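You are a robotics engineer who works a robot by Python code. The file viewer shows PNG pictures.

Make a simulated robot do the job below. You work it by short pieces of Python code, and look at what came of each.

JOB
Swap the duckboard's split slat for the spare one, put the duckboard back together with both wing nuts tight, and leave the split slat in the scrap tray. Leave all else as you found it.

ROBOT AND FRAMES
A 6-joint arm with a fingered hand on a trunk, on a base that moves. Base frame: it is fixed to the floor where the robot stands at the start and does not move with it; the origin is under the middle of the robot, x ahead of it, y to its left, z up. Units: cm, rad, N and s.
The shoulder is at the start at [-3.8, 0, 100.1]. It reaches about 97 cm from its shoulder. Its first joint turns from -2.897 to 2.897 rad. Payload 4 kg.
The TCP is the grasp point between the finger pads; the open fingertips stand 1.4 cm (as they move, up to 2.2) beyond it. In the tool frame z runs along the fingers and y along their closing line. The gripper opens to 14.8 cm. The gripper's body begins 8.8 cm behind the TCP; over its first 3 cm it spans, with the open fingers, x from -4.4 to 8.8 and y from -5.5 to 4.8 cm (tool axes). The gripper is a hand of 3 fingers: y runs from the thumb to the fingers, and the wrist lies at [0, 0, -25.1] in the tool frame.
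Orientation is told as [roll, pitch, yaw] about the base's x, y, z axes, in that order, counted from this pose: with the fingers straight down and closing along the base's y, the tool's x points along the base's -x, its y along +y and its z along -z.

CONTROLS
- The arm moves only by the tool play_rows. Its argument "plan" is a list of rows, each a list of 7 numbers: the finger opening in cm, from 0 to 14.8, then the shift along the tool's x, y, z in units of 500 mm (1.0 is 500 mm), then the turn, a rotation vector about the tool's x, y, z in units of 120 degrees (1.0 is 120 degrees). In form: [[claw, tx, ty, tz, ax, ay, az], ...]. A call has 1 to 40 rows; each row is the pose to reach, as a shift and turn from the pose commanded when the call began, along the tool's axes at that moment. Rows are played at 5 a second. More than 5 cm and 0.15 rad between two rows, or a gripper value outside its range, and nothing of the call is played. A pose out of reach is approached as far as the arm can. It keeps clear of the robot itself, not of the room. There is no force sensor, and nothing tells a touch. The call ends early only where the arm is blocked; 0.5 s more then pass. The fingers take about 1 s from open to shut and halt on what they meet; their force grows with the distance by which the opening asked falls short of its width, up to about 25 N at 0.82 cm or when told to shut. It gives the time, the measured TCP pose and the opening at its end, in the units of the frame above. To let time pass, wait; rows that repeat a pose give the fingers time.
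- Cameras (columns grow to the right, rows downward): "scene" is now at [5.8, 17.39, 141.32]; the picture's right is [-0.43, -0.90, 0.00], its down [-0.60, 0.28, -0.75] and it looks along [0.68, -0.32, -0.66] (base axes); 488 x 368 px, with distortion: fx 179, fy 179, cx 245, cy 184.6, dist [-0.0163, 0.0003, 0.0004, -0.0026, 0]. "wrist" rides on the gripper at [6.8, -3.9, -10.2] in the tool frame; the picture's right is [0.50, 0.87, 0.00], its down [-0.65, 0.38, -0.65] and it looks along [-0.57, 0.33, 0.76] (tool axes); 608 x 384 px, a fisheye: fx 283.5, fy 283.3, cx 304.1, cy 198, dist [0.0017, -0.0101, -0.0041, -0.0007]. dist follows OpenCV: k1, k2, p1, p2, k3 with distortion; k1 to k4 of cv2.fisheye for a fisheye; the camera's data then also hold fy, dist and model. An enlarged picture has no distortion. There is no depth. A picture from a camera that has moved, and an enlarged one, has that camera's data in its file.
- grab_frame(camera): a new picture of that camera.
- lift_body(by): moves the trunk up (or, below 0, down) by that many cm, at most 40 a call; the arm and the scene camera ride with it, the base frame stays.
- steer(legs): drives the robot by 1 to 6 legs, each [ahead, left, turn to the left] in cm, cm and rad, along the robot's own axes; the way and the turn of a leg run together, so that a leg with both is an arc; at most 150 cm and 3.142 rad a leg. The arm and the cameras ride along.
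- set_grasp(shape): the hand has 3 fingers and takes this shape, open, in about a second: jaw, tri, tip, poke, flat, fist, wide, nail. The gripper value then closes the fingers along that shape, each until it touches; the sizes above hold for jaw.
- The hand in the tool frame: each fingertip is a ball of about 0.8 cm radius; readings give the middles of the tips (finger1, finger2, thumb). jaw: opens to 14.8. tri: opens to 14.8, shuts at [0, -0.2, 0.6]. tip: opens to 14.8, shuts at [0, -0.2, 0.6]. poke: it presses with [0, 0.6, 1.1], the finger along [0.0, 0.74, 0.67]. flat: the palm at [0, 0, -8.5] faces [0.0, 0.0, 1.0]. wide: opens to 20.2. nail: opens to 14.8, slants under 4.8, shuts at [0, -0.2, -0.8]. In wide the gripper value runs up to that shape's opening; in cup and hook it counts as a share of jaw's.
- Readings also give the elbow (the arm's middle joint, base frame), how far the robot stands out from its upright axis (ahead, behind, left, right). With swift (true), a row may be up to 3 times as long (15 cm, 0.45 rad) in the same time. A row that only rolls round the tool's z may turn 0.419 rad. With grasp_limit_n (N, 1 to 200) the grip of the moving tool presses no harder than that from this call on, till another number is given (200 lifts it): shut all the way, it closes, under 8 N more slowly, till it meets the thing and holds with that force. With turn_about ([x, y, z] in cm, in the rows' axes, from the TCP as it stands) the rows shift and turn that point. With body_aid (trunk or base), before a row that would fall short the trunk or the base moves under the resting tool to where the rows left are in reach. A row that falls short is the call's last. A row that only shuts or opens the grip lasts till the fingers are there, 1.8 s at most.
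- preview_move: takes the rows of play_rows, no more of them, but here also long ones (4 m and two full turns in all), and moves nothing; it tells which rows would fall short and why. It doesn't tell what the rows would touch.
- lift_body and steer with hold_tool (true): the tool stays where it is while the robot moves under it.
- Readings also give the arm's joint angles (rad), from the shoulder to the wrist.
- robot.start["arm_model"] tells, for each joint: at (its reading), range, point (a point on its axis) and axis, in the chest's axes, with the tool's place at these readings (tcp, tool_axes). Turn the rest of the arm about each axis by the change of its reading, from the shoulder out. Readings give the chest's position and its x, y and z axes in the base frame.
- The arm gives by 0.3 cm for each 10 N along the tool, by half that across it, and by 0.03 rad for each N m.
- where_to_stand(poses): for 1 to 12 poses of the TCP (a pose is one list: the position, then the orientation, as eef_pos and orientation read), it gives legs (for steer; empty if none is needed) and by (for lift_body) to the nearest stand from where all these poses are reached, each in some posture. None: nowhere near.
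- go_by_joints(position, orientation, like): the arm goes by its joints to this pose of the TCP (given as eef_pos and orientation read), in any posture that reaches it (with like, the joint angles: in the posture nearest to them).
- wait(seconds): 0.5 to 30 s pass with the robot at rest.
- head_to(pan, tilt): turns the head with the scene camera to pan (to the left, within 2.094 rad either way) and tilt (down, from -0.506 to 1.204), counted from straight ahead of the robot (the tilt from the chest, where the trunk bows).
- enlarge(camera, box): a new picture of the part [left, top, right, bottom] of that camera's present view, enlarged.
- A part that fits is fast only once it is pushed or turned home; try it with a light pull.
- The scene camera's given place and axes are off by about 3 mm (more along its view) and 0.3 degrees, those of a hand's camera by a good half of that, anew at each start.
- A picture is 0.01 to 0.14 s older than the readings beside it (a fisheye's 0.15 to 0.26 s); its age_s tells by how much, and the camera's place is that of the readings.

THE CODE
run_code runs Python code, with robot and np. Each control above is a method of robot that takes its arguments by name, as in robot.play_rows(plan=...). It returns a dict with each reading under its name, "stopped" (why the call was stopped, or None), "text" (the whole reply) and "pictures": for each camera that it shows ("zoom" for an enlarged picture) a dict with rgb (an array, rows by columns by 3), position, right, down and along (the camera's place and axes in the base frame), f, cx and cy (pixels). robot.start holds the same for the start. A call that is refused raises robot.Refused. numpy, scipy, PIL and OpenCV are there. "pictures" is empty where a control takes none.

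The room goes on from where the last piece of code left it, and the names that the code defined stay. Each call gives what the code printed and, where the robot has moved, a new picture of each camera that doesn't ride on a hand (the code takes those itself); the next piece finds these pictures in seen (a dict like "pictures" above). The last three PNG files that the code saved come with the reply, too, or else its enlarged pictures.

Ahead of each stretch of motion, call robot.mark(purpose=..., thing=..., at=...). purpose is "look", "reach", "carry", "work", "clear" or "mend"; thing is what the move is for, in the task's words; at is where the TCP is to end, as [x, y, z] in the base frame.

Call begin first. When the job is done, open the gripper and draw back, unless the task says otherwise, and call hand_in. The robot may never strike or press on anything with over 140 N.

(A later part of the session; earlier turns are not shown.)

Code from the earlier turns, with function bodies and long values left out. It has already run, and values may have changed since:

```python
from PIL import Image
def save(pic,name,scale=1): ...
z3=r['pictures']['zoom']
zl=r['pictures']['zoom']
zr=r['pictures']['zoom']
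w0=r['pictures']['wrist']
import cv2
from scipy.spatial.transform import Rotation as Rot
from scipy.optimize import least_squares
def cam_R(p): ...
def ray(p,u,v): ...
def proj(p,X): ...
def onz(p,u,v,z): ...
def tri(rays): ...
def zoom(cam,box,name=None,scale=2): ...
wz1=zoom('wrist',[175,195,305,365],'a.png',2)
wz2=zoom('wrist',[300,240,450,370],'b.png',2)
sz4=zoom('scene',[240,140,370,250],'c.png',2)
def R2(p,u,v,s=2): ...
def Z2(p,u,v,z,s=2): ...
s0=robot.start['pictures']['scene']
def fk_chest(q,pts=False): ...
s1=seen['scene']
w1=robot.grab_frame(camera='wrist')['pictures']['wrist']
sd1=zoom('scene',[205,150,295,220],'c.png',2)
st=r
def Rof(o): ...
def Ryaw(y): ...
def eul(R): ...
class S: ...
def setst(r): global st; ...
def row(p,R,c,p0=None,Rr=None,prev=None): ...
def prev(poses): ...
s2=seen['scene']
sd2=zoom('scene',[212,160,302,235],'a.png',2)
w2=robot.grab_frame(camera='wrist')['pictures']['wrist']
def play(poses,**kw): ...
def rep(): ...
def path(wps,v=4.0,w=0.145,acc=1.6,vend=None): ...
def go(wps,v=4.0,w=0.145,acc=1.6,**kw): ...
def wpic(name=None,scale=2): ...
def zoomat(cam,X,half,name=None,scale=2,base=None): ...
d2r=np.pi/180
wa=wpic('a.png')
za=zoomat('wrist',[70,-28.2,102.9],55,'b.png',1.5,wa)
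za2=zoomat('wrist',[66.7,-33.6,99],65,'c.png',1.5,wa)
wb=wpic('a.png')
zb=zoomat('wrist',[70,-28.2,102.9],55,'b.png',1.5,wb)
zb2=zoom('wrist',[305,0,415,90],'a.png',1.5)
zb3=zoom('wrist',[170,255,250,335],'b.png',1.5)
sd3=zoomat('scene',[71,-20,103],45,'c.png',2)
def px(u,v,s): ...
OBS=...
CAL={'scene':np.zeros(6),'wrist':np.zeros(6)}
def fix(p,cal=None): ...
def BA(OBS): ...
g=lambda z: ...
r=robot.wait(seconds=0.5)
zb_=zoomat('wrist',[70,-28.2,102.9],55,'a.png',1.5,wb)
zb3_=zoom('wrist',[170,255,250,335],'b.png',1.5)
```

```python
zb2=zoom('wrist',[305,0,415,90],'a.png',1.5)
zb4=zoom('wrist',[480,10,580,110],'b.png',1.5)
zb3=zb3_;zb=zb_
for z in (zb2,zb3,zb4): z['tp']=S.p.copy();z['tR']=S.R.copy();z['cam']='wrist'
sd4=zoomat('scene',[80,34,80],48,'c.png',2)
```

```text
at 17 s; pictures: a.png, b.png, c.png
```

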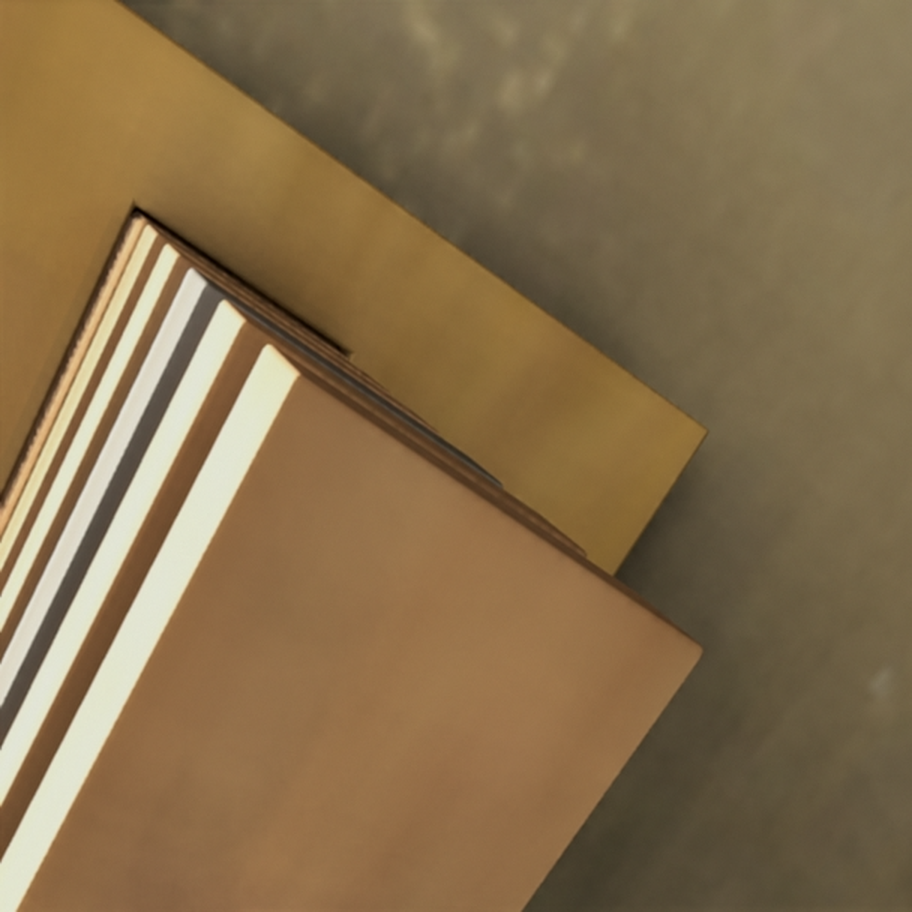

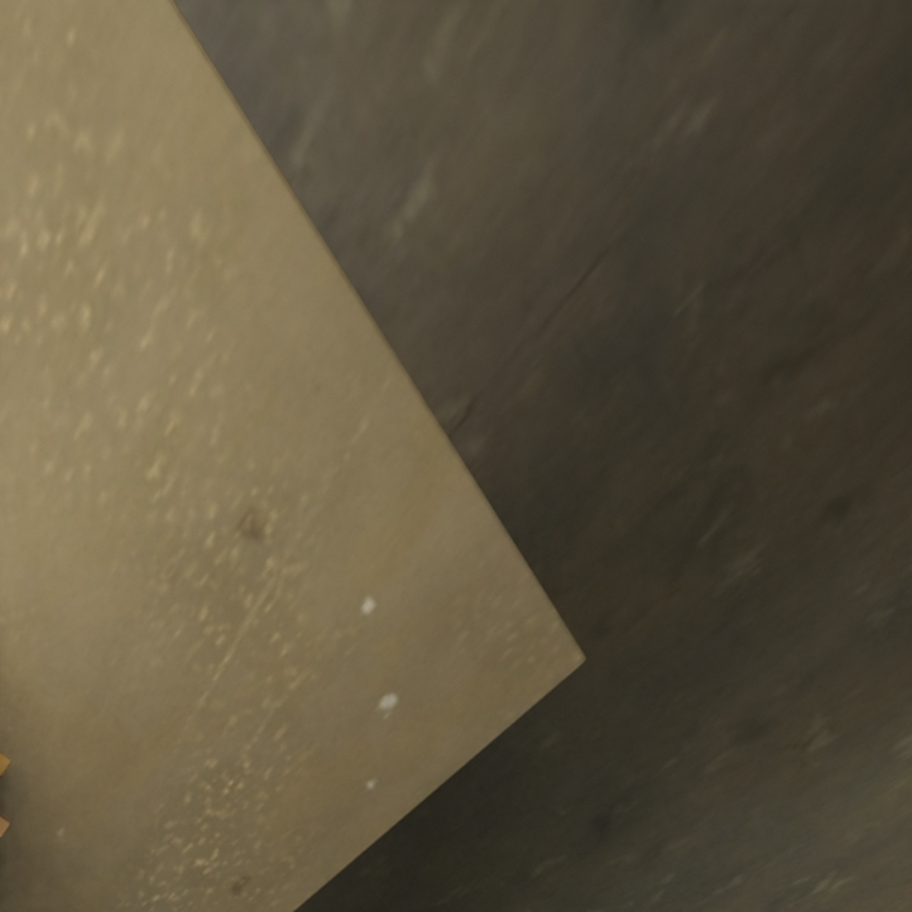

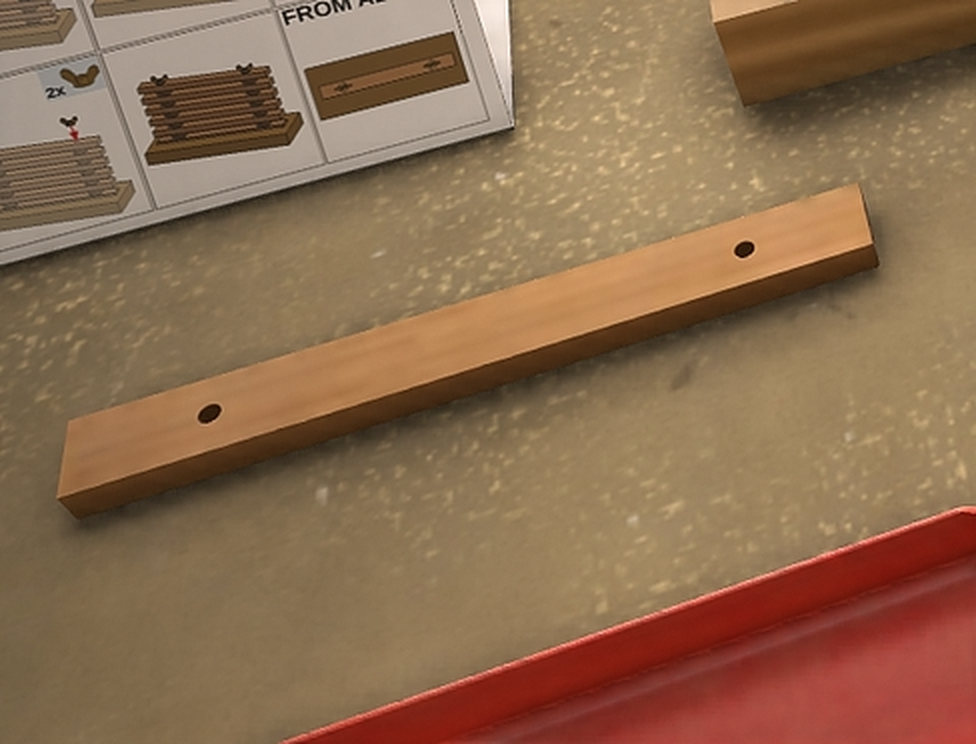

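```python
OBS={k:[o for o in v if o[0] is not za2 and o[0]['cam']=='scene' or o[0] is wz1 or o[0] is wz2] for k,v in OBS.items()}
for k,o in {'A':(zb2,703,650,1.5),'B':(zb2,299,375,1.5),'jigFR':(zb2,707,432,1.5),'nutR':(zb,605,508,1.5),'nutL':(zb3,589,465,1.5),'FL':(zb3,628,608,1.5),'BL':(zb3,346,547,1.5),
   'spR':(zb3,479,61,1.5),'spL':(zb3,281,471,1.5),'wingR':(zb,764,360,1.5),'wingL':(zb,515,742,1.5)}.items(): OBS[k].append(o)
OBS['spR'].append((sd4,744,249,2));OBS['spL'].append((sd4,209,413,2))
OBS['tabFR']=[(sz4,835,531,2),(zb4,586,659,1.5),(w0,320,57,1.5)]
OBS['spot']=[(sz4,672,456,2),(zb4,388,702,1.5)]
OBS['spot2']=[(sz4,645,393,2),(zb4,371,784,1.5)]
X=BA(OBS)
```

```text
A scene [ 0.1 -0.5] ; A wrist [-0.  -0.3] ; A scene [0.1 0.1] ; A scene [0.2 0. ] ; A wrist [-0.2  0.1] ; 
B scene [0.2 0.1] ; B scene [-0.4  0.1] ; B scene [ 0.1 -0.3] ; B wrist [ 0. -0.] ; 
jigFR scene [-0.4 -0.2] ; jigFR wrist [ 0.2 -0.2] ; jigFR scene [-0.2 -0.5] ; jigFR scene [-0.1  0.3] ; jigFR wrist [ 0.2 -0.1] ; 
nutR scene [-0.4  0.1] ; nutR wrist [0.3 1. ] ; nutR scene [-0.1  0.2] ; nutR scene [-0.1  0. ] ; nutR wrist [ 0.5 -1. ] ; 
nutL scene [ 0.1 -0.2] ; nutL scene [ 0.4 -0.1] ; nutL scene [-0.3  0.4] ; nutL wrist [-0.1  0. ] ; 
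FL scene [0.  0.3] ; FL scene [-0.5 -0.4] ; FL scene [0.5 0.1] ; FL wrist [-0.  0.] ; 
BL scene [-0.8 -0. ] ; BL scene [0.1 0.2] ; BL scene [ 0.2 -1. ] ; BL wrist [ 0.2 -0.1] ; 
jigFL scene [-0.   0.1] ; jigFL wrist [-0.1  0.3] ; jigFL scene [0.8 0.1] ; jigFL scene [-0.5  0.1] ; 
spR scene [0.4 0. ] ; spR wrist [ 0.2 -0.2] ; spR wrist [-0.1  0.1] ; spR scene [-0.1 -0.1] ; 
spL scene [ 0.2 -0.1] ; spL wrist [-0.  -0.4] ; spL wrist [0.  0.1] ; spL scene [-0.2 -0.1] ; 
Abot scene [ 0.2 -0.3] ; Abot wrist [-0.1  0.1] ; Abot scene [-0.3  0.7] ; 
s2 scene [ 0.1 -0.2] ; s2 wrist [ 0.  -0.1] ; s2 scene [-0.1  0.2] ; 
s3 scene [ 0.2 -0.2] ; s3 wrist [ 0.1 -0.1] ; s3 scene [-0.3 -0.1] ; 
s4 scene [-0.1 -0.4] ; s4 wrist [-0.1  0. ] ; s4 scene [-0.   1.1] ; 
jigFRb scene [-0.1 -0.1] ; jigFRb wrist [ 0.3 -0.4] ; jigFRb scene [ 0.3 -0.4] ; jigFRb scene [-0.2 -0.1] ; 
jigFLb scene [0.5 0.5] ; jigFLb wrist [-0.3  1.4] ; jigFLb scene [0.5 0.2] ; jigFLb scene [-1.7  0.2] ; 
wingR scene [1.1 0.8] ; wingR wrist [-0.8 -0.4] ; wingR scene [ 2.7 -0.1] ; wingR wrist [-2.3  2. ] ; 
wingL scene [4.2 0.2] ; wingL wrist [-0.9 -1.4] ; wingL scene [2.3 0.7] ; wingL wrist [-3.5  3.6] ; 
tabFR scene [ 0.6 -0.2] ; tabFR wrist [-0.3  0.2] ; tabFR wrist [-1.4 -0.1] ; 
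spot scene [ 0. -0.] ; spot wrist [-0.  0.] ; 
spot2 scene [-9.1  0.3] ; spot2 wrist [ 0.4 -0.1] ; 
scene [ 0.045  0.236 -0.273] [ 0.152 -0.354 -0.311] sd [0.175 0.242 0.17 ]
wrist [-0.111  0.007 -0.095] [ 0.093  0.25  -0.076] sd [0.095 0.139 0.175]
A [ 65.911 -33.856 101.905] [0.09  0.073 0.211]
B [ 69.789 -34.616 101.915] [0.091 0.079 0.216]
jigFR [ 59.663 -34.664  82.139] [0.086 0.063 0.216]
nutR [ 68.999 -28.387 103.066] [0.083 0.076 0.211]
nutL [ 73.551  -4.82  103.057] [0.065 0.091 0.211]
FL [ 72.741   1.486 101.947] [0.064 0.094 0.213]
BL [ 76.652   0.675 101.97 ] [0.067 0.096 0.213]
jigFL [67.291  4.516 82.102] [0.097 0.078 0.235]
spR [79.666 21.575 79.951] [0.083 0.098 0.233]
spL [84.368 45.153 79.966] [0.12  0.126 0.248]
Abot [ 65.845 -33.876 100.05 ] [0.119 0.082 0.216]
s2 [ 65.942 -33.886  98.128] [0.115 0.082 0.216]
s3 [ 65.913 -33.845  94.342] [0.119 0.082 0.218]
s4 [ 65.914 -33.844  90.545] [0.12  0.084 0.22 ]
jigFRb [ 59.563 -34.638  78.397] [0.122 0.082 0.231]
jigFLb [67.258  4.461 78.254] [0.114 0.086 0.254]
wingR [ 68.639 -30.301 104.326] [0.102 0.091 0.222]
wingL [ 69.307 -26.823 104.301] [0.106 0.104 0.225]
tabFR [ 28.08  -48.914  77.776] [0.116 0.095 0.223]
spot [ 37.518 -43.98   77.969] [0.118 0.082 0.23 ]
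spot2 [ 39.89  -39.715  83.923] [0.127 0.077 0.229]
at 17 s; pictures: none, as the robot has not moved
```

```python
import io,contextlib
del OBS['spot2']
with contextlib.redirect_stdout(io.StringIO()): X=BA(OBS)
print(CAL,{k:X[k] for k in ('A','nutR','nutL','spR','spL','jigFRb','jigFLb','tabFR','spot')})
def W(p,u,v,z,s=1.5): return onz(fix(p),*px(u,v,s),z)
zh=X['nutR'][2];zs=X['A'][2]
print('hub dia',np.linalg.norm(W(zb,505,508,zh)-W(zb,704,508,zh)),'hole',np.linalg.norm(W(zb,549,508,zh)-W(zb,660,508,zh)))
print('flange dia',np.linalg.norm(W(zb,450,450,zs+.2)-W(zb,746,450,zs+.2)),W(zb,598,450,zs+.2))
o,d=ray(fix(zb),*px(603,493,1.5));c=X['nutR'];k=((c-o)[:2]@d[:2])/(d[:2]@d[:2]);print('rod top',o+k*d, 'dia',np.linalg.norm(W(zb,564,493,zh-.2)-W(zb,641,493,zh-.2)))
for zt in (104.2,104.35,104.5):
    a=np.array([W(zb,*q,zt) for q in [(757,315),(800,338),(771,404),(727,379)]]);b=np.array([W(zb,*q,zt) for q in [(511,696),(552,712),(518,789),(476,768)]])
    print(zt,'mid',(a.mean(0)+b.mean(0))/2,'span',np.linalg.norm(a.mean(0)-b.mean(0)),'ang',np.degrees(np.arctan2(*(b.mean(0)-a.mean(0))[[1,0]])),'thick',np.linalg.norm(a[0]-a[1]),'len',np.linalg.norm(a[1]-a[2]))
for zt in (103.6,103.8,104.0):
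    a=np.array([W(zb,*q,zt) for q in [(742,267),(786,291)]]);b=np.array([W(zb,*q,zt) for q in [(452,786),(494,805)]])
    print(zt,'mid',(a.mean(0)+b.mean(0))/2,'span',np.linalg.norm(a.mean(0)-b.mean(0)))
```

```text
{'scene': array([ 0.065,  0.207, -0.272,  0.003, -0.006, -0.005]), 'wrist': array([-0.102,  0.002, -0.092,  0.002,  0.005, -0.001])} {'A': array([ 65.908, -33.858, 101.912]), 'nutR': array([ 68.995, -28.392, 103.073]), 'nutL': array([ 73.548,  -4.832, 103.064]), 'spR': array([79.667, 21.568, 79.963]), 'spL': array([84.372, 45.147, 79.978]), 'jigFRb': array([ 59.557, -34.639,  78.409]), 'jigFLb': array([67.257,  4.453, 78.261]), 'tabFR': array([ 28.083, -48.901,  77.778]), 'spot': array([ 37.52 , -43.97 ,  77.975])}
hub dia 1.546603620433143 hole 0.8626784004616308
flange dia 2.3994316112694296 [ 69.005 -28.39  102.112]
rod top [ 69.004 -28.388 102.847] dia 0.6032833108498677
104.2 mid [ 68.926 -28.553 104.2  ] span 3.5291104268761964 ang 78.97383786499624 thick 0.34768211519056097 len 0.4995549198726186
104.35 mid [ 68.964 -28.628 104.35 ] span 3.4914076952788347 ang 78.97383786499621 thick 0.34396770450780373 len 0.49421799844373077
104.5 mid [ 69.001 -28.704 104.5  ] span 3.4537049636814663 ang 78.97383786499617 thick 0.3402532938250458 len 0.48888107701484623
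103.6 mid [ 68.966 -28.221 103.6  ] span 4.804359271957862
103.8 mid [ 69.014 -28.322 103.8  ] span 4.738728351895869
104.0 mid [ 69.061 -28.423 104.   ] span 4.673097431833872
at 17 s; pictures: none, as the robot has not moved
```

```python
CT=[]
def truepose(p):
    """tool pose from the wrist picture's (unfixed) camera pose"""
    Rt=cam_R(p).T@RCT
    return np.array(p['position'])-Rt@PCT,Rt
RCT=np.array([[0.5,0.866,0],[-0.656,0.378,-0.654],[-0.566,0.327,0.757]]);U_,_,V_=np.linalg.svd(RCT);RCT=U_@V_
PCT=np.array([6.8,-3.9,-10.2])
def draw(p,name,pts=(),circles=(),lines=(),scale=1.5):
    im=cv2.resize(np.asarray(p['rgb']).astype(np.uint8),None,fx=scale,fy=scale,interpolation=cv2.INTER_CUBIC).copy();q=fix(p)
    f=lambda X:(((proj(q,X)+.5)*scale-.5)*16).round().astype(np.int32)
    for Xp in pts:
        u=f(Xp)[0];cv2.drawMarker(im,(int(u[0]//16),int(u[1]//16)),(255,0,0),cv2.MARKER_CROSS,9,1)
    th=np.linspace(0,2*np.pi,49)
    for c,r,nrm in circles:
        c=np.array(c,float);nn=(c-q['position']) if nrm is None else np.array(nrm,float);nn/=np.linalg.norm(nn)
        a=np.cross(nn,[.3,.5,.1]);a/=np.linalg.norm(a);b=np.cross(nn,a)
        cv2.polylines(im,[f(c+r*(np.outer(np.cos(th),a)+np.outer(np.sin(th),b)))],False,(0,255,0),1,cv2.LINE_AA,4)
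    for L in lines:
        L=np.array(L,float);LL=np.concatenate([np.linspace(L[i],L[i+1],12) for i in range(len(L)-1)])
        cv2.polylines(im,[f(LL)],False,(0,255,255),1,cv2.LINE_AA,4)
    Image.fromarray(im).save(name)
z=zoom('wrist',[190,90,430,290]);z['cam']='wrist'
tp,tR=truepose(z);print(tp,eul(tR),S.p)
tips=[tp+tR@np.array(x) for x in st['fingertips']]
draw(z,'a.png',pts=[tp,tp+tR@[0,0,4.85]],circles=[(x,.8,None) for x in tips],scale=2)
draw(sd3,'b.png',circles=[(x,.8,None) for x in tips],scale=2)
```

```text
[ 70.041 -28.086 107.98 ] [0.003 0.    1.345] [ 70.03 -28.02 107.92]
at 17 s; pictures: a.png, b.png
```

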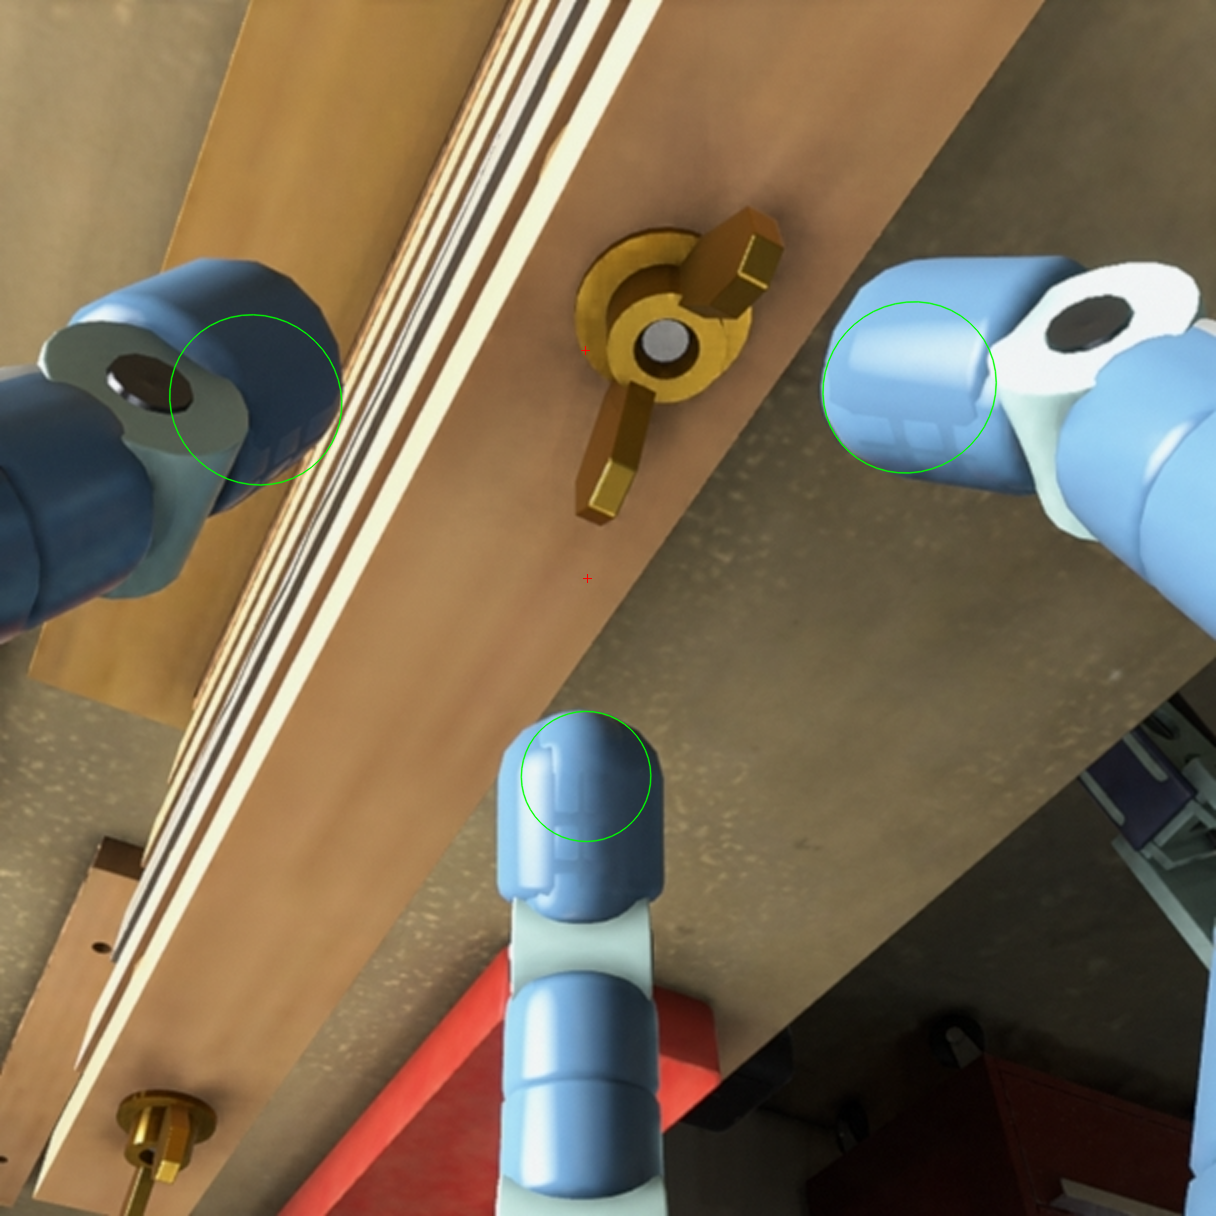

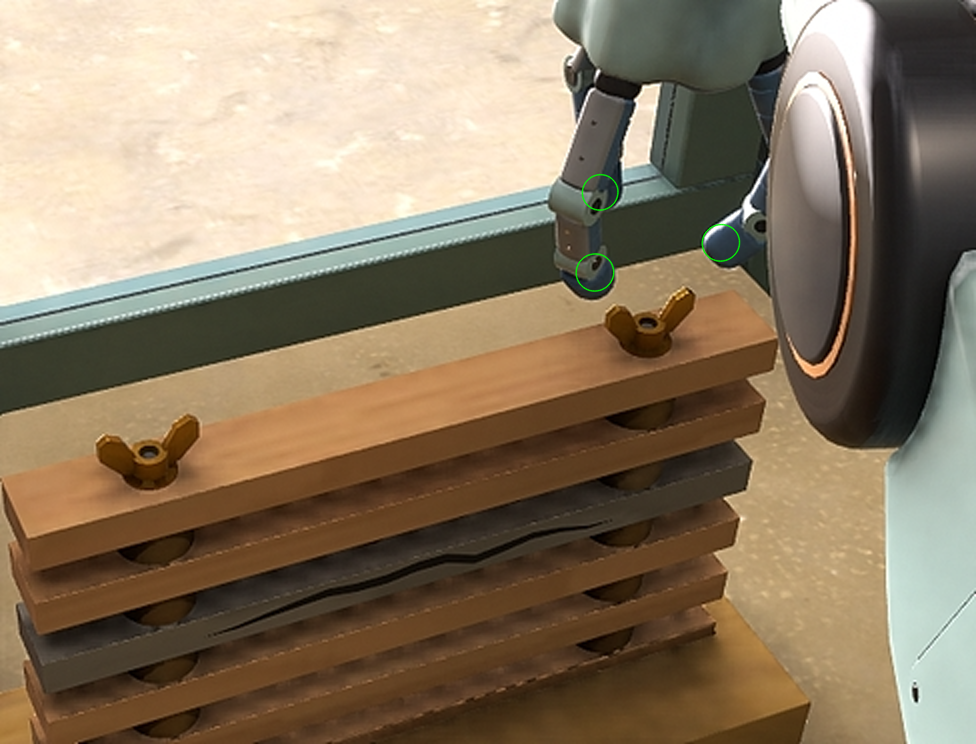

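```python
def settle(t=0.5):
    r=robot.wait(seconds=t);setst(r)
def tpose(show=True):
    p=robot.grab_frame(camera='wrist')['pictures']['wrist'];p['cam']='wrist';S.tp,S.tR=truepose(p);S.w=p
    e=Rot.from_matrix(S.tR@S.cR.T).as_rotvec()
    if show: print('campose',S.tp,'err',S.tp-S.cp,'rot',e,'| read err',S.p-S.cp)
    return p
S.cp=S.cp+np.array([0.0,0.12,-0.04])   # offset of my first (noisy) reference
NR=np.array([69.0,-28.39]);NL=np.array([73.55,-4.83]);ZS=101.91
robot.mark(purpose='reach',thing='right wing nut',at=[69.0,-28.39,103.55])
go([([69.1,-28.37,106.2],-281.5*d2r,5.5),([*NR,103.55],-281*d2r,5.2)],v=1.5)
settle();w=tpose()
def nutpic(name='a.png',half=62,scale=1.5):
    u,v=304,178
    z=zoom('wrist',[u-half,v-half,u+half,v+half],name,scale);z['cam']='wrist';z['tp'],z['tR']=truepose(z);return z
zc=nutpic();print(W(zc,456,456,103.07))
draw(zc,'a.png',pts=[[*NR,103.07]],circles=[([*NR,103.07],.775,[0,0,1])]+[(S.tp+S.tR@np.array(x),.8,None) for x in st['fingertips']])
zoomat('scene',[*NR,103],30,'b.png',2);
```

```text
t=18.5 cmd [ 69.   -28.39 103.55] yaw -281.0 | err [-0.21  0.1  -0.12] rot [ 0.001  0.003 -0.003] | w 5.06 tips [[2.92, 1.71, 0.54], [-2.82, 1.73, 0.6], [-0.04, -3.47, 0.62]] q [0.445, 0.888, 0.0, 0.829, 0.044, 1.337, 2.759]
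campose [ 69.058 -28.335 103.5  ] err [ 0.058  0.055 -0.05 ] rot [ 0.     0.002 -0.001] | read err [-0.21  0.1  -0.11]
[ 69.174 -28.242 103.07 ]
at 19 s; pictures: scene, a.png, b.png
```

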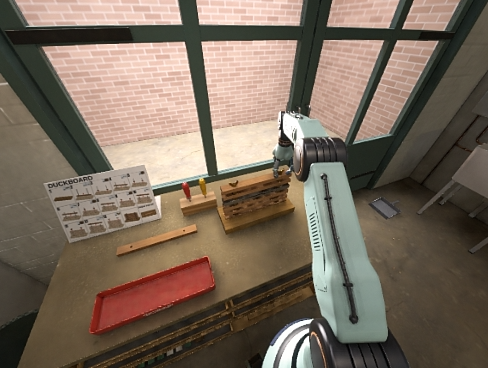

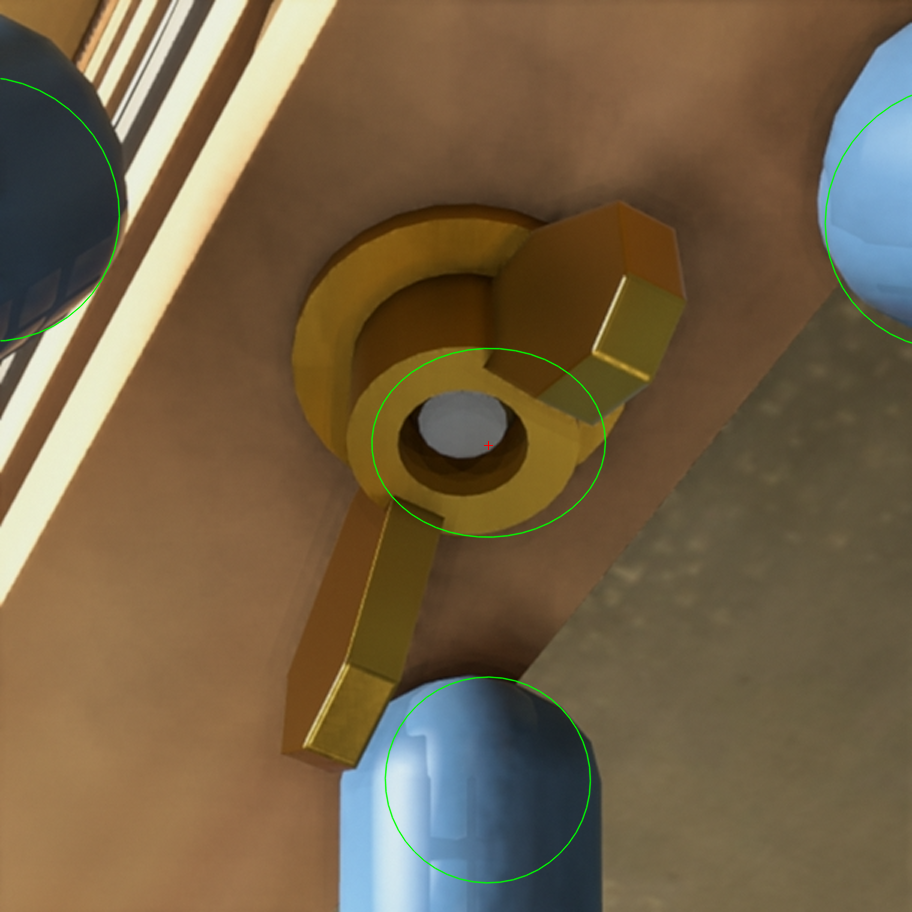

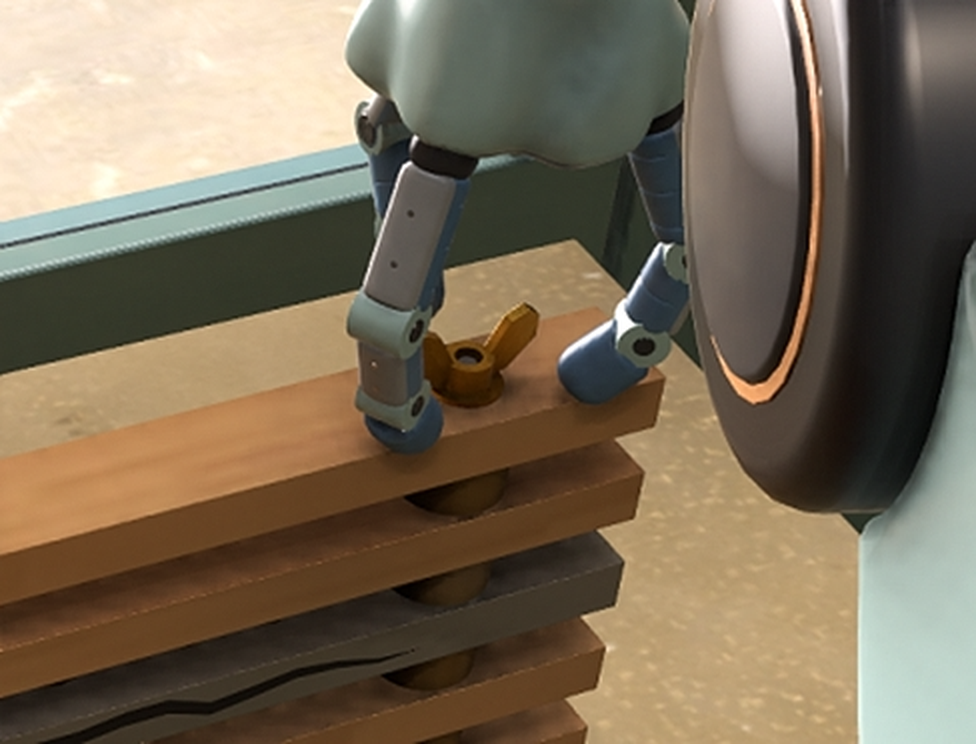

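```python
def grip(c,**kw):
    r=play([(S.cp,S.yaw,c,S.tilt)],**kw);rep();return r
robot.mark(purpose='work',thing='right wing nut',at=[69.0,-28.39,103.55])
grip(0)
settle();w=tpose();rep()
zc2=nutpic('a.png')
zoomat('scene',[*NR,103],30,'b.png',2);
```

```text
t=20.9 cmd [ 69.   -28.39 103.55] yaw -281.0 | err [-0.22  0.02  0.1 ] rot [ 0.     0.002 -0.003] | w 0.82 tips [[0.99, 0.62, 0.72], [-1.09, 0.76, 0.66], [0.03, -1.26, 0.64]] q [0.445, 0.887, 0.0, 0.829, 0.044, 1.337, 2.759]
campose [ 68.845 -28.342 103.937] err [-0.155  0.048  0.387] rot [-0.002 -0.    -0.002] | read err [-0.22  0.1   0.37]
t=21.4 cmd [ 69.   -28.39 103.55] yaw -281.0 | err [-0.22  0.1   0.37] rot [-0.    -0.001 -0.003] | w 0.94 tips [[0.53, 0.4, 0.39], [-0.7, 0.38, 0.54], [0.01, -0.92, 0.31]] q [0.447, 0.883, 0.0, 0.827, 0.044, 1.34, 2.759]
at 21 s; pictures: scene, a.png, b.png
```

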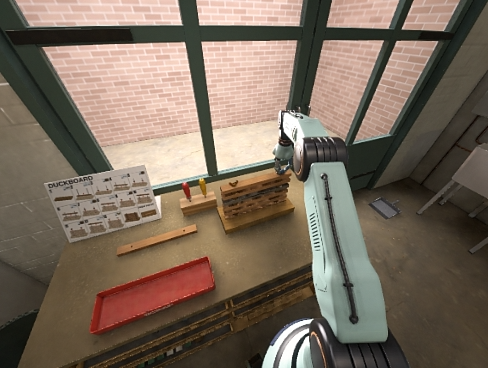

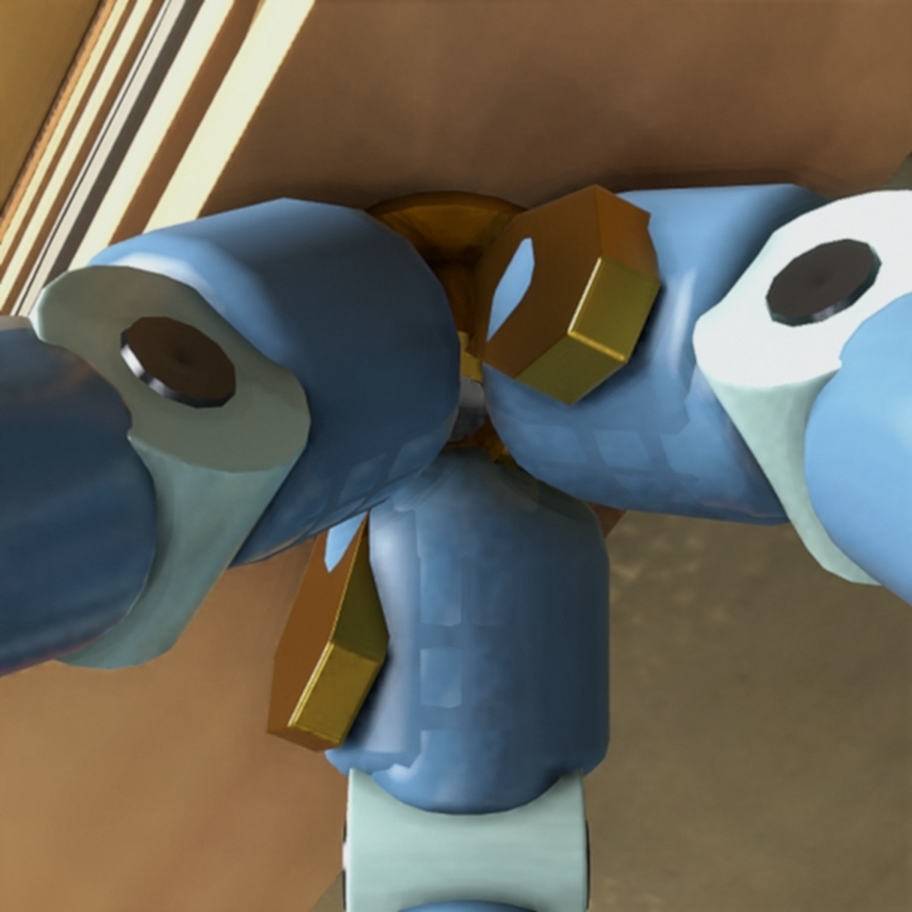

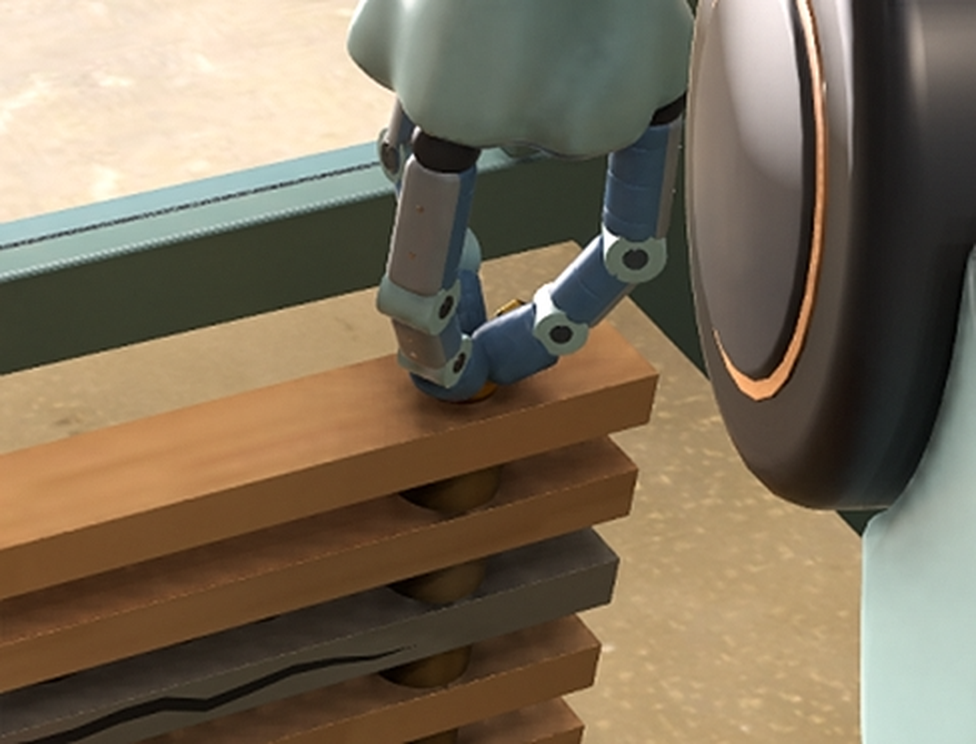

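```python
robot.mark(purpose='work',thing='right wing nut',at=[69.0,-28.39,103.5])
y0=S.yaw
poses=[([*NR,103.5],y0,2.2),([*NR,103.5],y0,2.2),([*NR,103.5],y0,1.6)]+[([*NR,103.5],y0+a*d2r,1.6) for a in (3,8,15,23,31,39,47,55,60)]
play(poses,grasp_limit_n=15);rep()
settle();w=tpose();rep()
zc3=nutpic('a.png')
zoomat('scene',[*NR,103],30,'b.png',2);
```

```text
t=25.1 cmd [ 69.   -28.39 103.5 ] yaw -221.0 | err [-0.17 -0.26  0.6 ] rot [-0.001 -0.006 -0.009] | w 1.45 tips [[0.34, 1.21, 0.36], [-1.22, 0.71, 0.62], [0.0, -1.12, 0.31]] q [0.449, 0.887, 0.0, 0.82, 0.047, 1.34, 1.717]
campose [ 68.925 -28.47  104.061] err [-0.075 -0.08   0.561] rot [-0.001 -0.006 -0.009] | read err [-0.17 -0.25  0.6 ]
t=25.6 cmd [ 69.   -28.39 103.5 ] yaw -221.0 | err [-0.17 -0.25  0.6 ] rot [-0.004 -0.005 -0.007] | w 1.46 tips [[0.34, 1.21, 0.36], [-1.22, 0.71, 0.62], [0.0, -1.12, 0.31]] q [0.447, 0.887, 0.0, 0.819, 0.044, 1.342, 1.716]
at 26 s; pictures: scene, a.png, b.png
```

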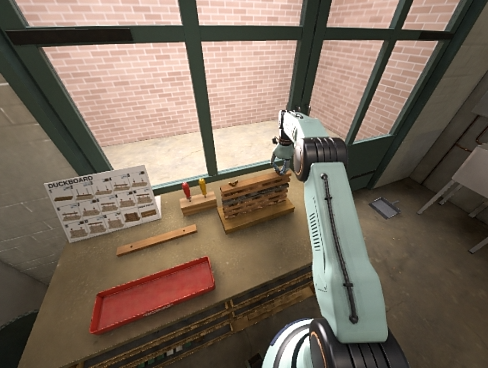

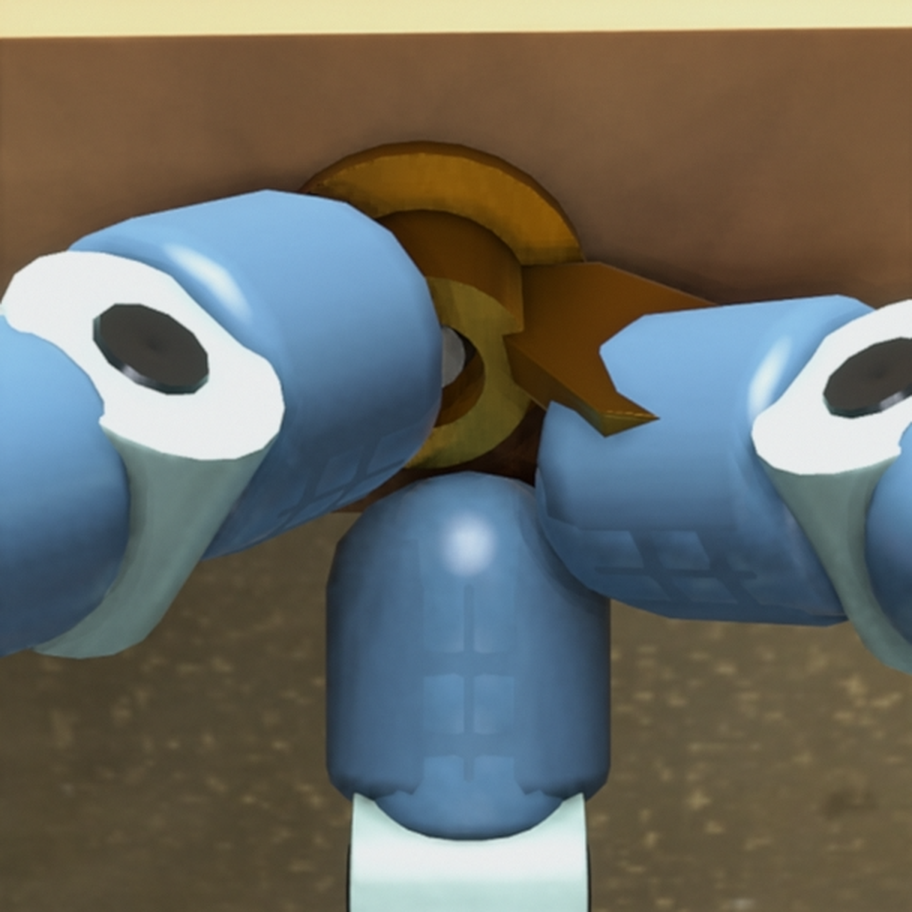

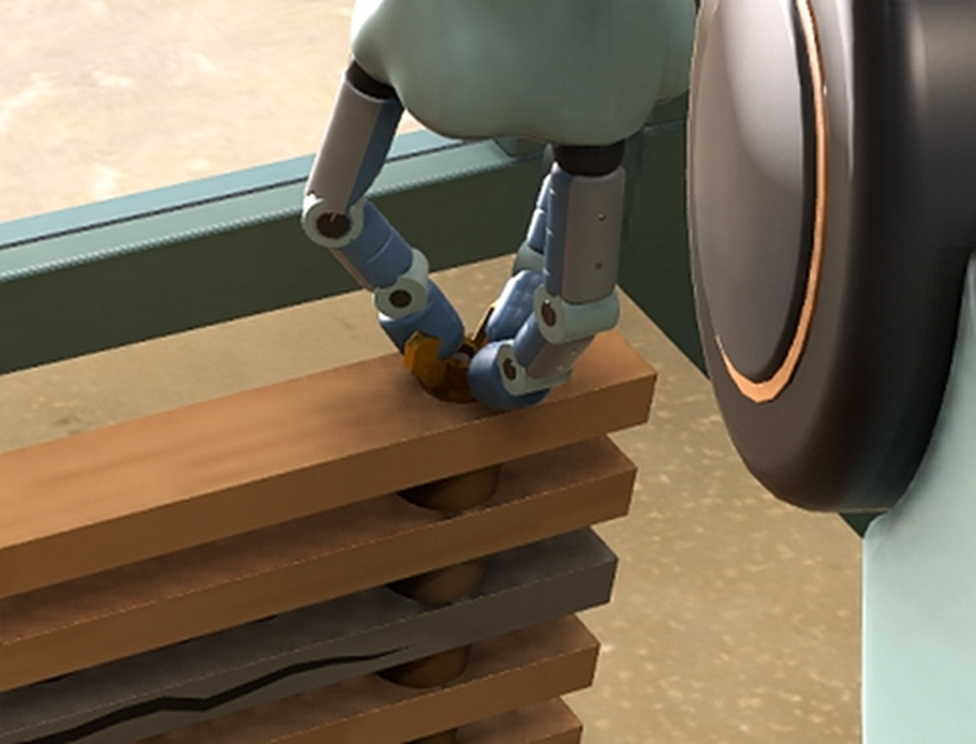

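```python
c0=W(zc,463,442,103.07);print('c',c0)
ex=np.array([np.cos(79*d2r),np.sin(79*d2r),0]);ey=np.array([ex[1],-ex[0],0])
for u,v in [(620,200),(625,277),(596,352),(540,395),(485,367),(497,275),(537,226),(392,500),(347,663),(305,746),(283,752),(288,678),(360,490)]:
    o,d=ray(fix(zc),*px(u,v,1.5));k=((c0+.175*ey-o)@ey)/(d@ey);Xp=o+k*d
    print((u,v),round((Xp-c0)@ex,2),round(Xp[2]-ZS,2))
sc3=zoomat('scene',[*NR,103],14,'b.png',2)
wpic('a.png');
```

```text
c [ 69.167 -28.366 103.07 ]
(620, 200) -2.16 1.44
(625, 277) -2.12 2.23
(596, 352) -1.79 2.55
(540, 395) -1.2 2.24
(485, 367) -0.59 1.16
(497, 275) -0.77 0.3
(537, 226) -1.28 0.42
(392, 500) 0.66 1.16
(347, 663) 1.22 2.26
(305, 746) 1.8 2.53
(283, 752) 2.16 2.27
(288, 678) 2.19 1.51
(360, 490) 1.18 0.46
at 26 s; pictures: b.png, a.png
```

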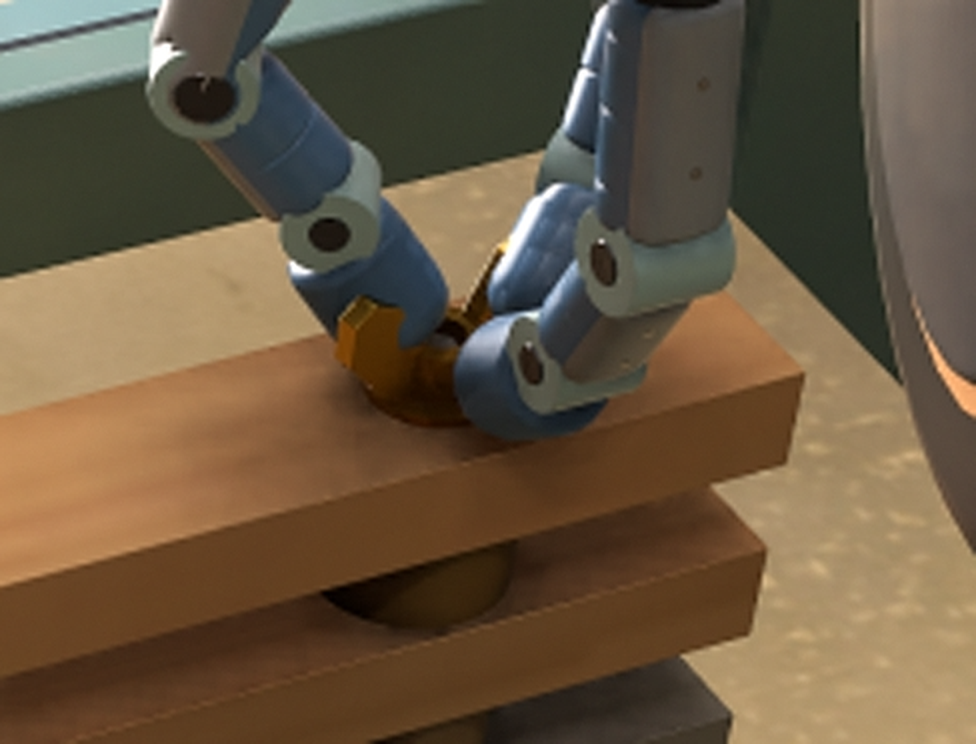

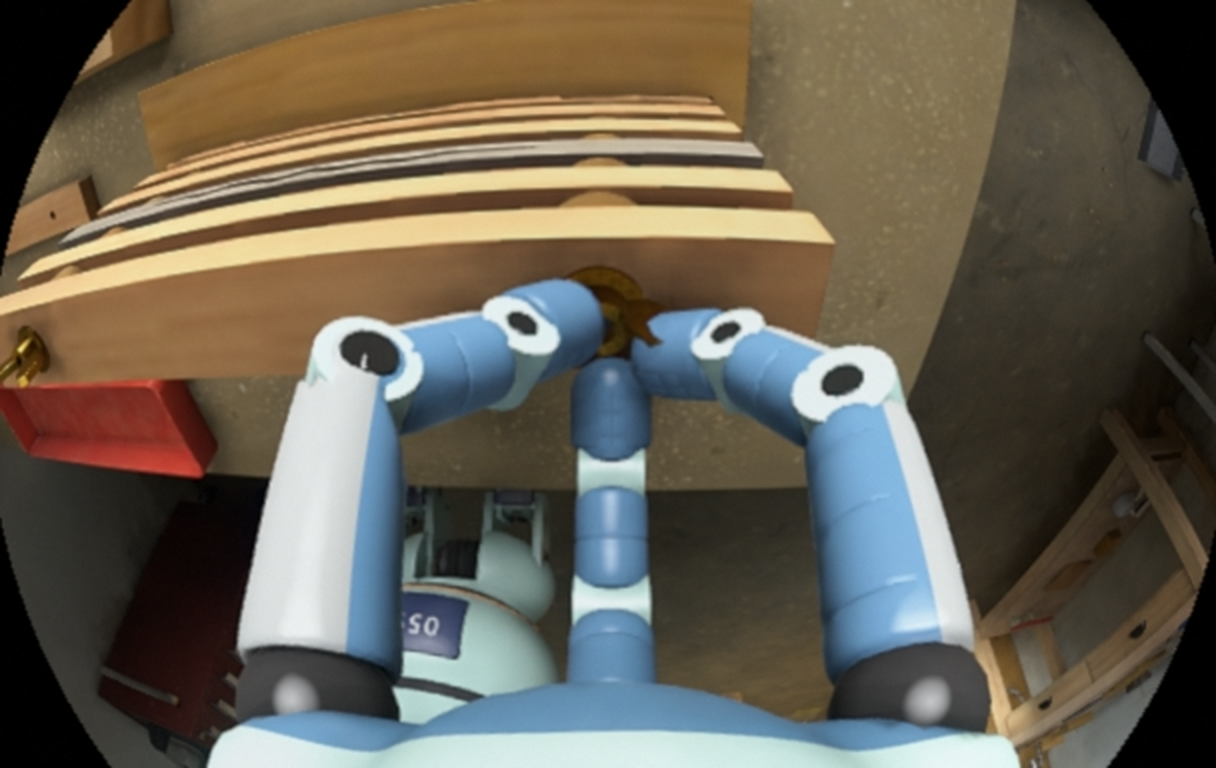

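```python
WP=np.array([(0.6,1.16),(1.21,2.25),(1.8,2.54),(2.14,2.25),(2.17,1.47),(1.25,0.44),(0.77,0.3)])
def nutmodel(c,ang,R=np.eye(3)):
    c=np.array(c,float);ex=R@np.array([np.cos(ang),np.sin(ang),0]);ez=R@np.array([0,0,1.]);ey=np.cross(ez,ex);L=[]
    for s in (1,-1):
        for sy in (1,-1):
            L.append([c+s*r*ex+h*ez+sy*.175*ey for r,h in WP])
    return dict(lines=L,circles=[(c+1.16*ez,.775,ez.copy()),(c+1.16*ez,.43,ez.copy()),(c+.2*ez,1.2,ez.copy())])
c3=W(zc3,425,372,103.07);v=W(zc3,600,262,ZS+.44);print(c3,v-c3,np.degrees(np.arctan2(*(v-c3)[[1,0]])))
v=W(zc3,605,435,ZS+2.25);print(v-c3,np.degrees(np.arctan2(*(v-c3)[[1,0]])))
draw(zc3,'a.png',**nutmodel([*c3[:2],ZS],105*d2r))
draw(sc3,'b.png',**nutmodel([*NR,ZS],105*d2r),scale=2)
```

```text
[ 69.237 -28.175 103.07 ] [ 0.175 -1.268 -0.72 ] -82.14042484461612
[ 0.02  -1.178  1.09 ] -89.03470767875942
at 26 s; pictures: a.png, b.png
```

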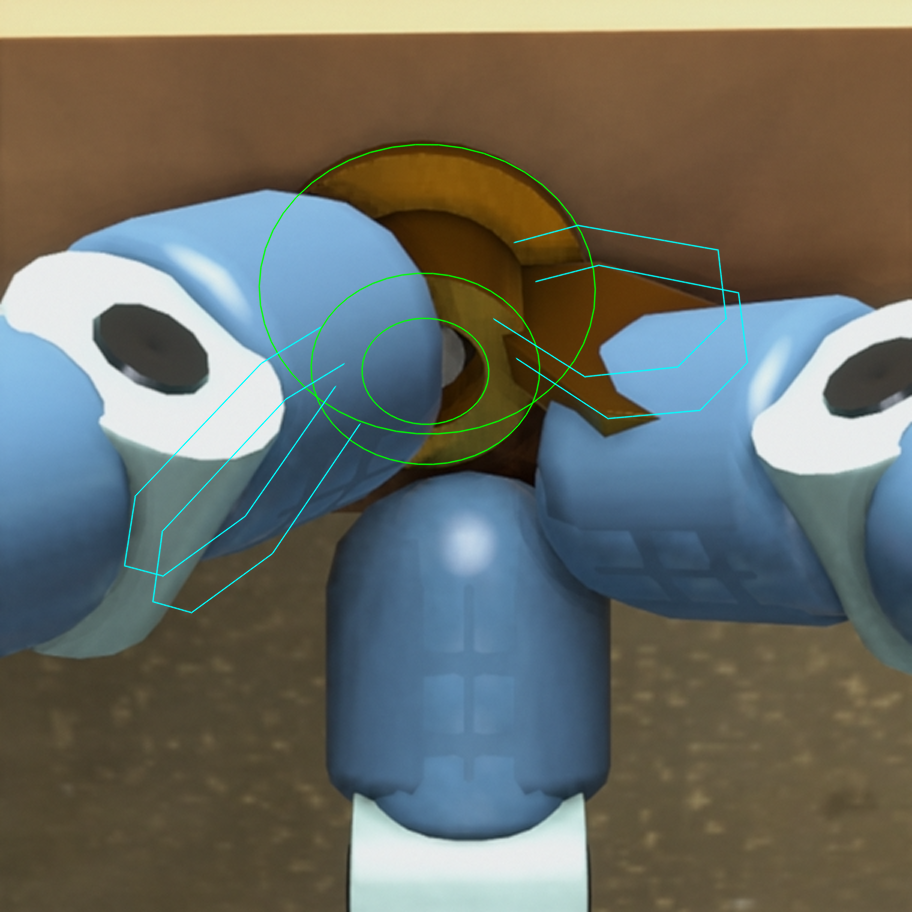

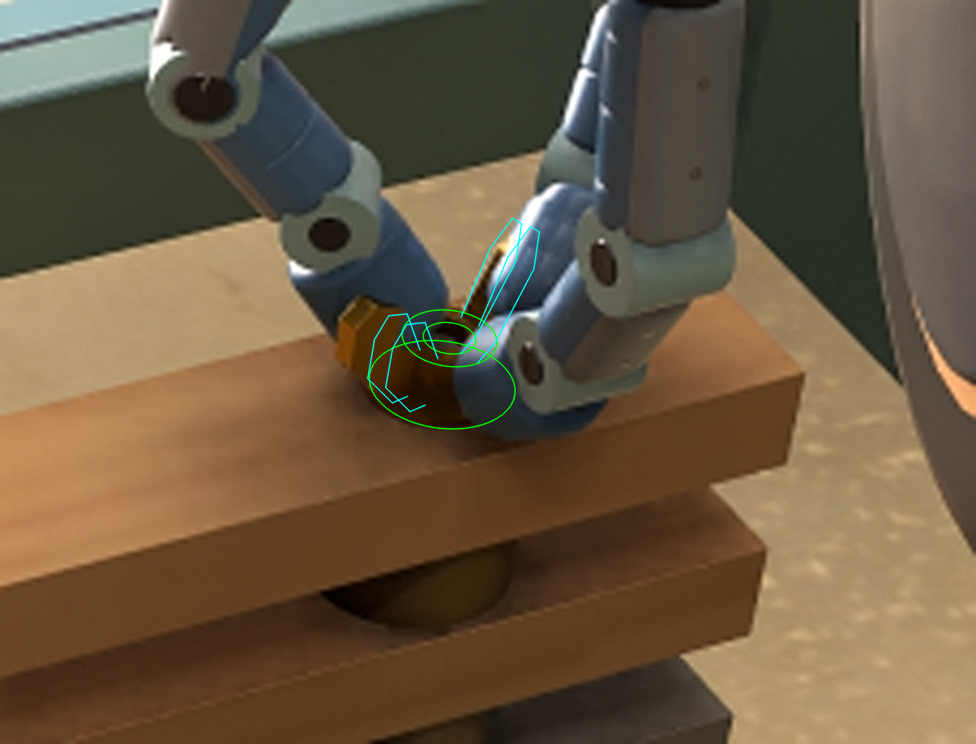

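```python
robot.mark(purpose='work',thing='right wing nut',at=[69.05,-28.35,104.05])
NR=np.array([69.05,-28.35])
y0=S.yaw
poses=[([*NR,103.8],y0,2.0),([*NR,104.05],y0,2.4),([*NR,104.05],y0+2*d2r,2.4)]+[([*NR,104.05],y0+a*d2r,2.4) for a in (6,12,18,24,30,36,40)]
play(poses,grasp_limit_n=200);rep()
settle();w=tpose();rep()
zc4=nutpic('a.png')
sc4=zoomat('scene',[*NR,103],20,'b.png',2);
```

```text
t=28.0 cmd [ 69.05 -28.35 104.05] yaw -181.0 | err [-0.03  0.03 -0.02] rot [-0.003  0.     0.001] | w 2.41 tips [[1.63, 0.98, 0.6], [-1.84, 0.95, 0.59], [0.05, -2.0, 0.68]] q [0.443, 0.887, 0.0, 0.815, 0.04, 1.347, 1.016]
campose [ 69.069 -28.382 103.944] err [ 0.019 -0.032 -0.106] rot [-0.003  0.002 -0.002] | read err [-0.04  0.04 -0.01]
t=28.5 cmd [ 69.05 -28.35 104.05] yaw -181.0 | err [-0.04  0.04 -0.01] rot [-0.003  0.    -0.001] | w 2.35 tips [[1.63, 0.98, 0.6], [-1.84, 0.95, 0.59], [0.05, -2.0, 0.68]] q [0.443, 0.887, 0.0, 0.813, 0.04, 1.349, 1.018]
at 28 s; pictures: scene, a.png, b.png
```

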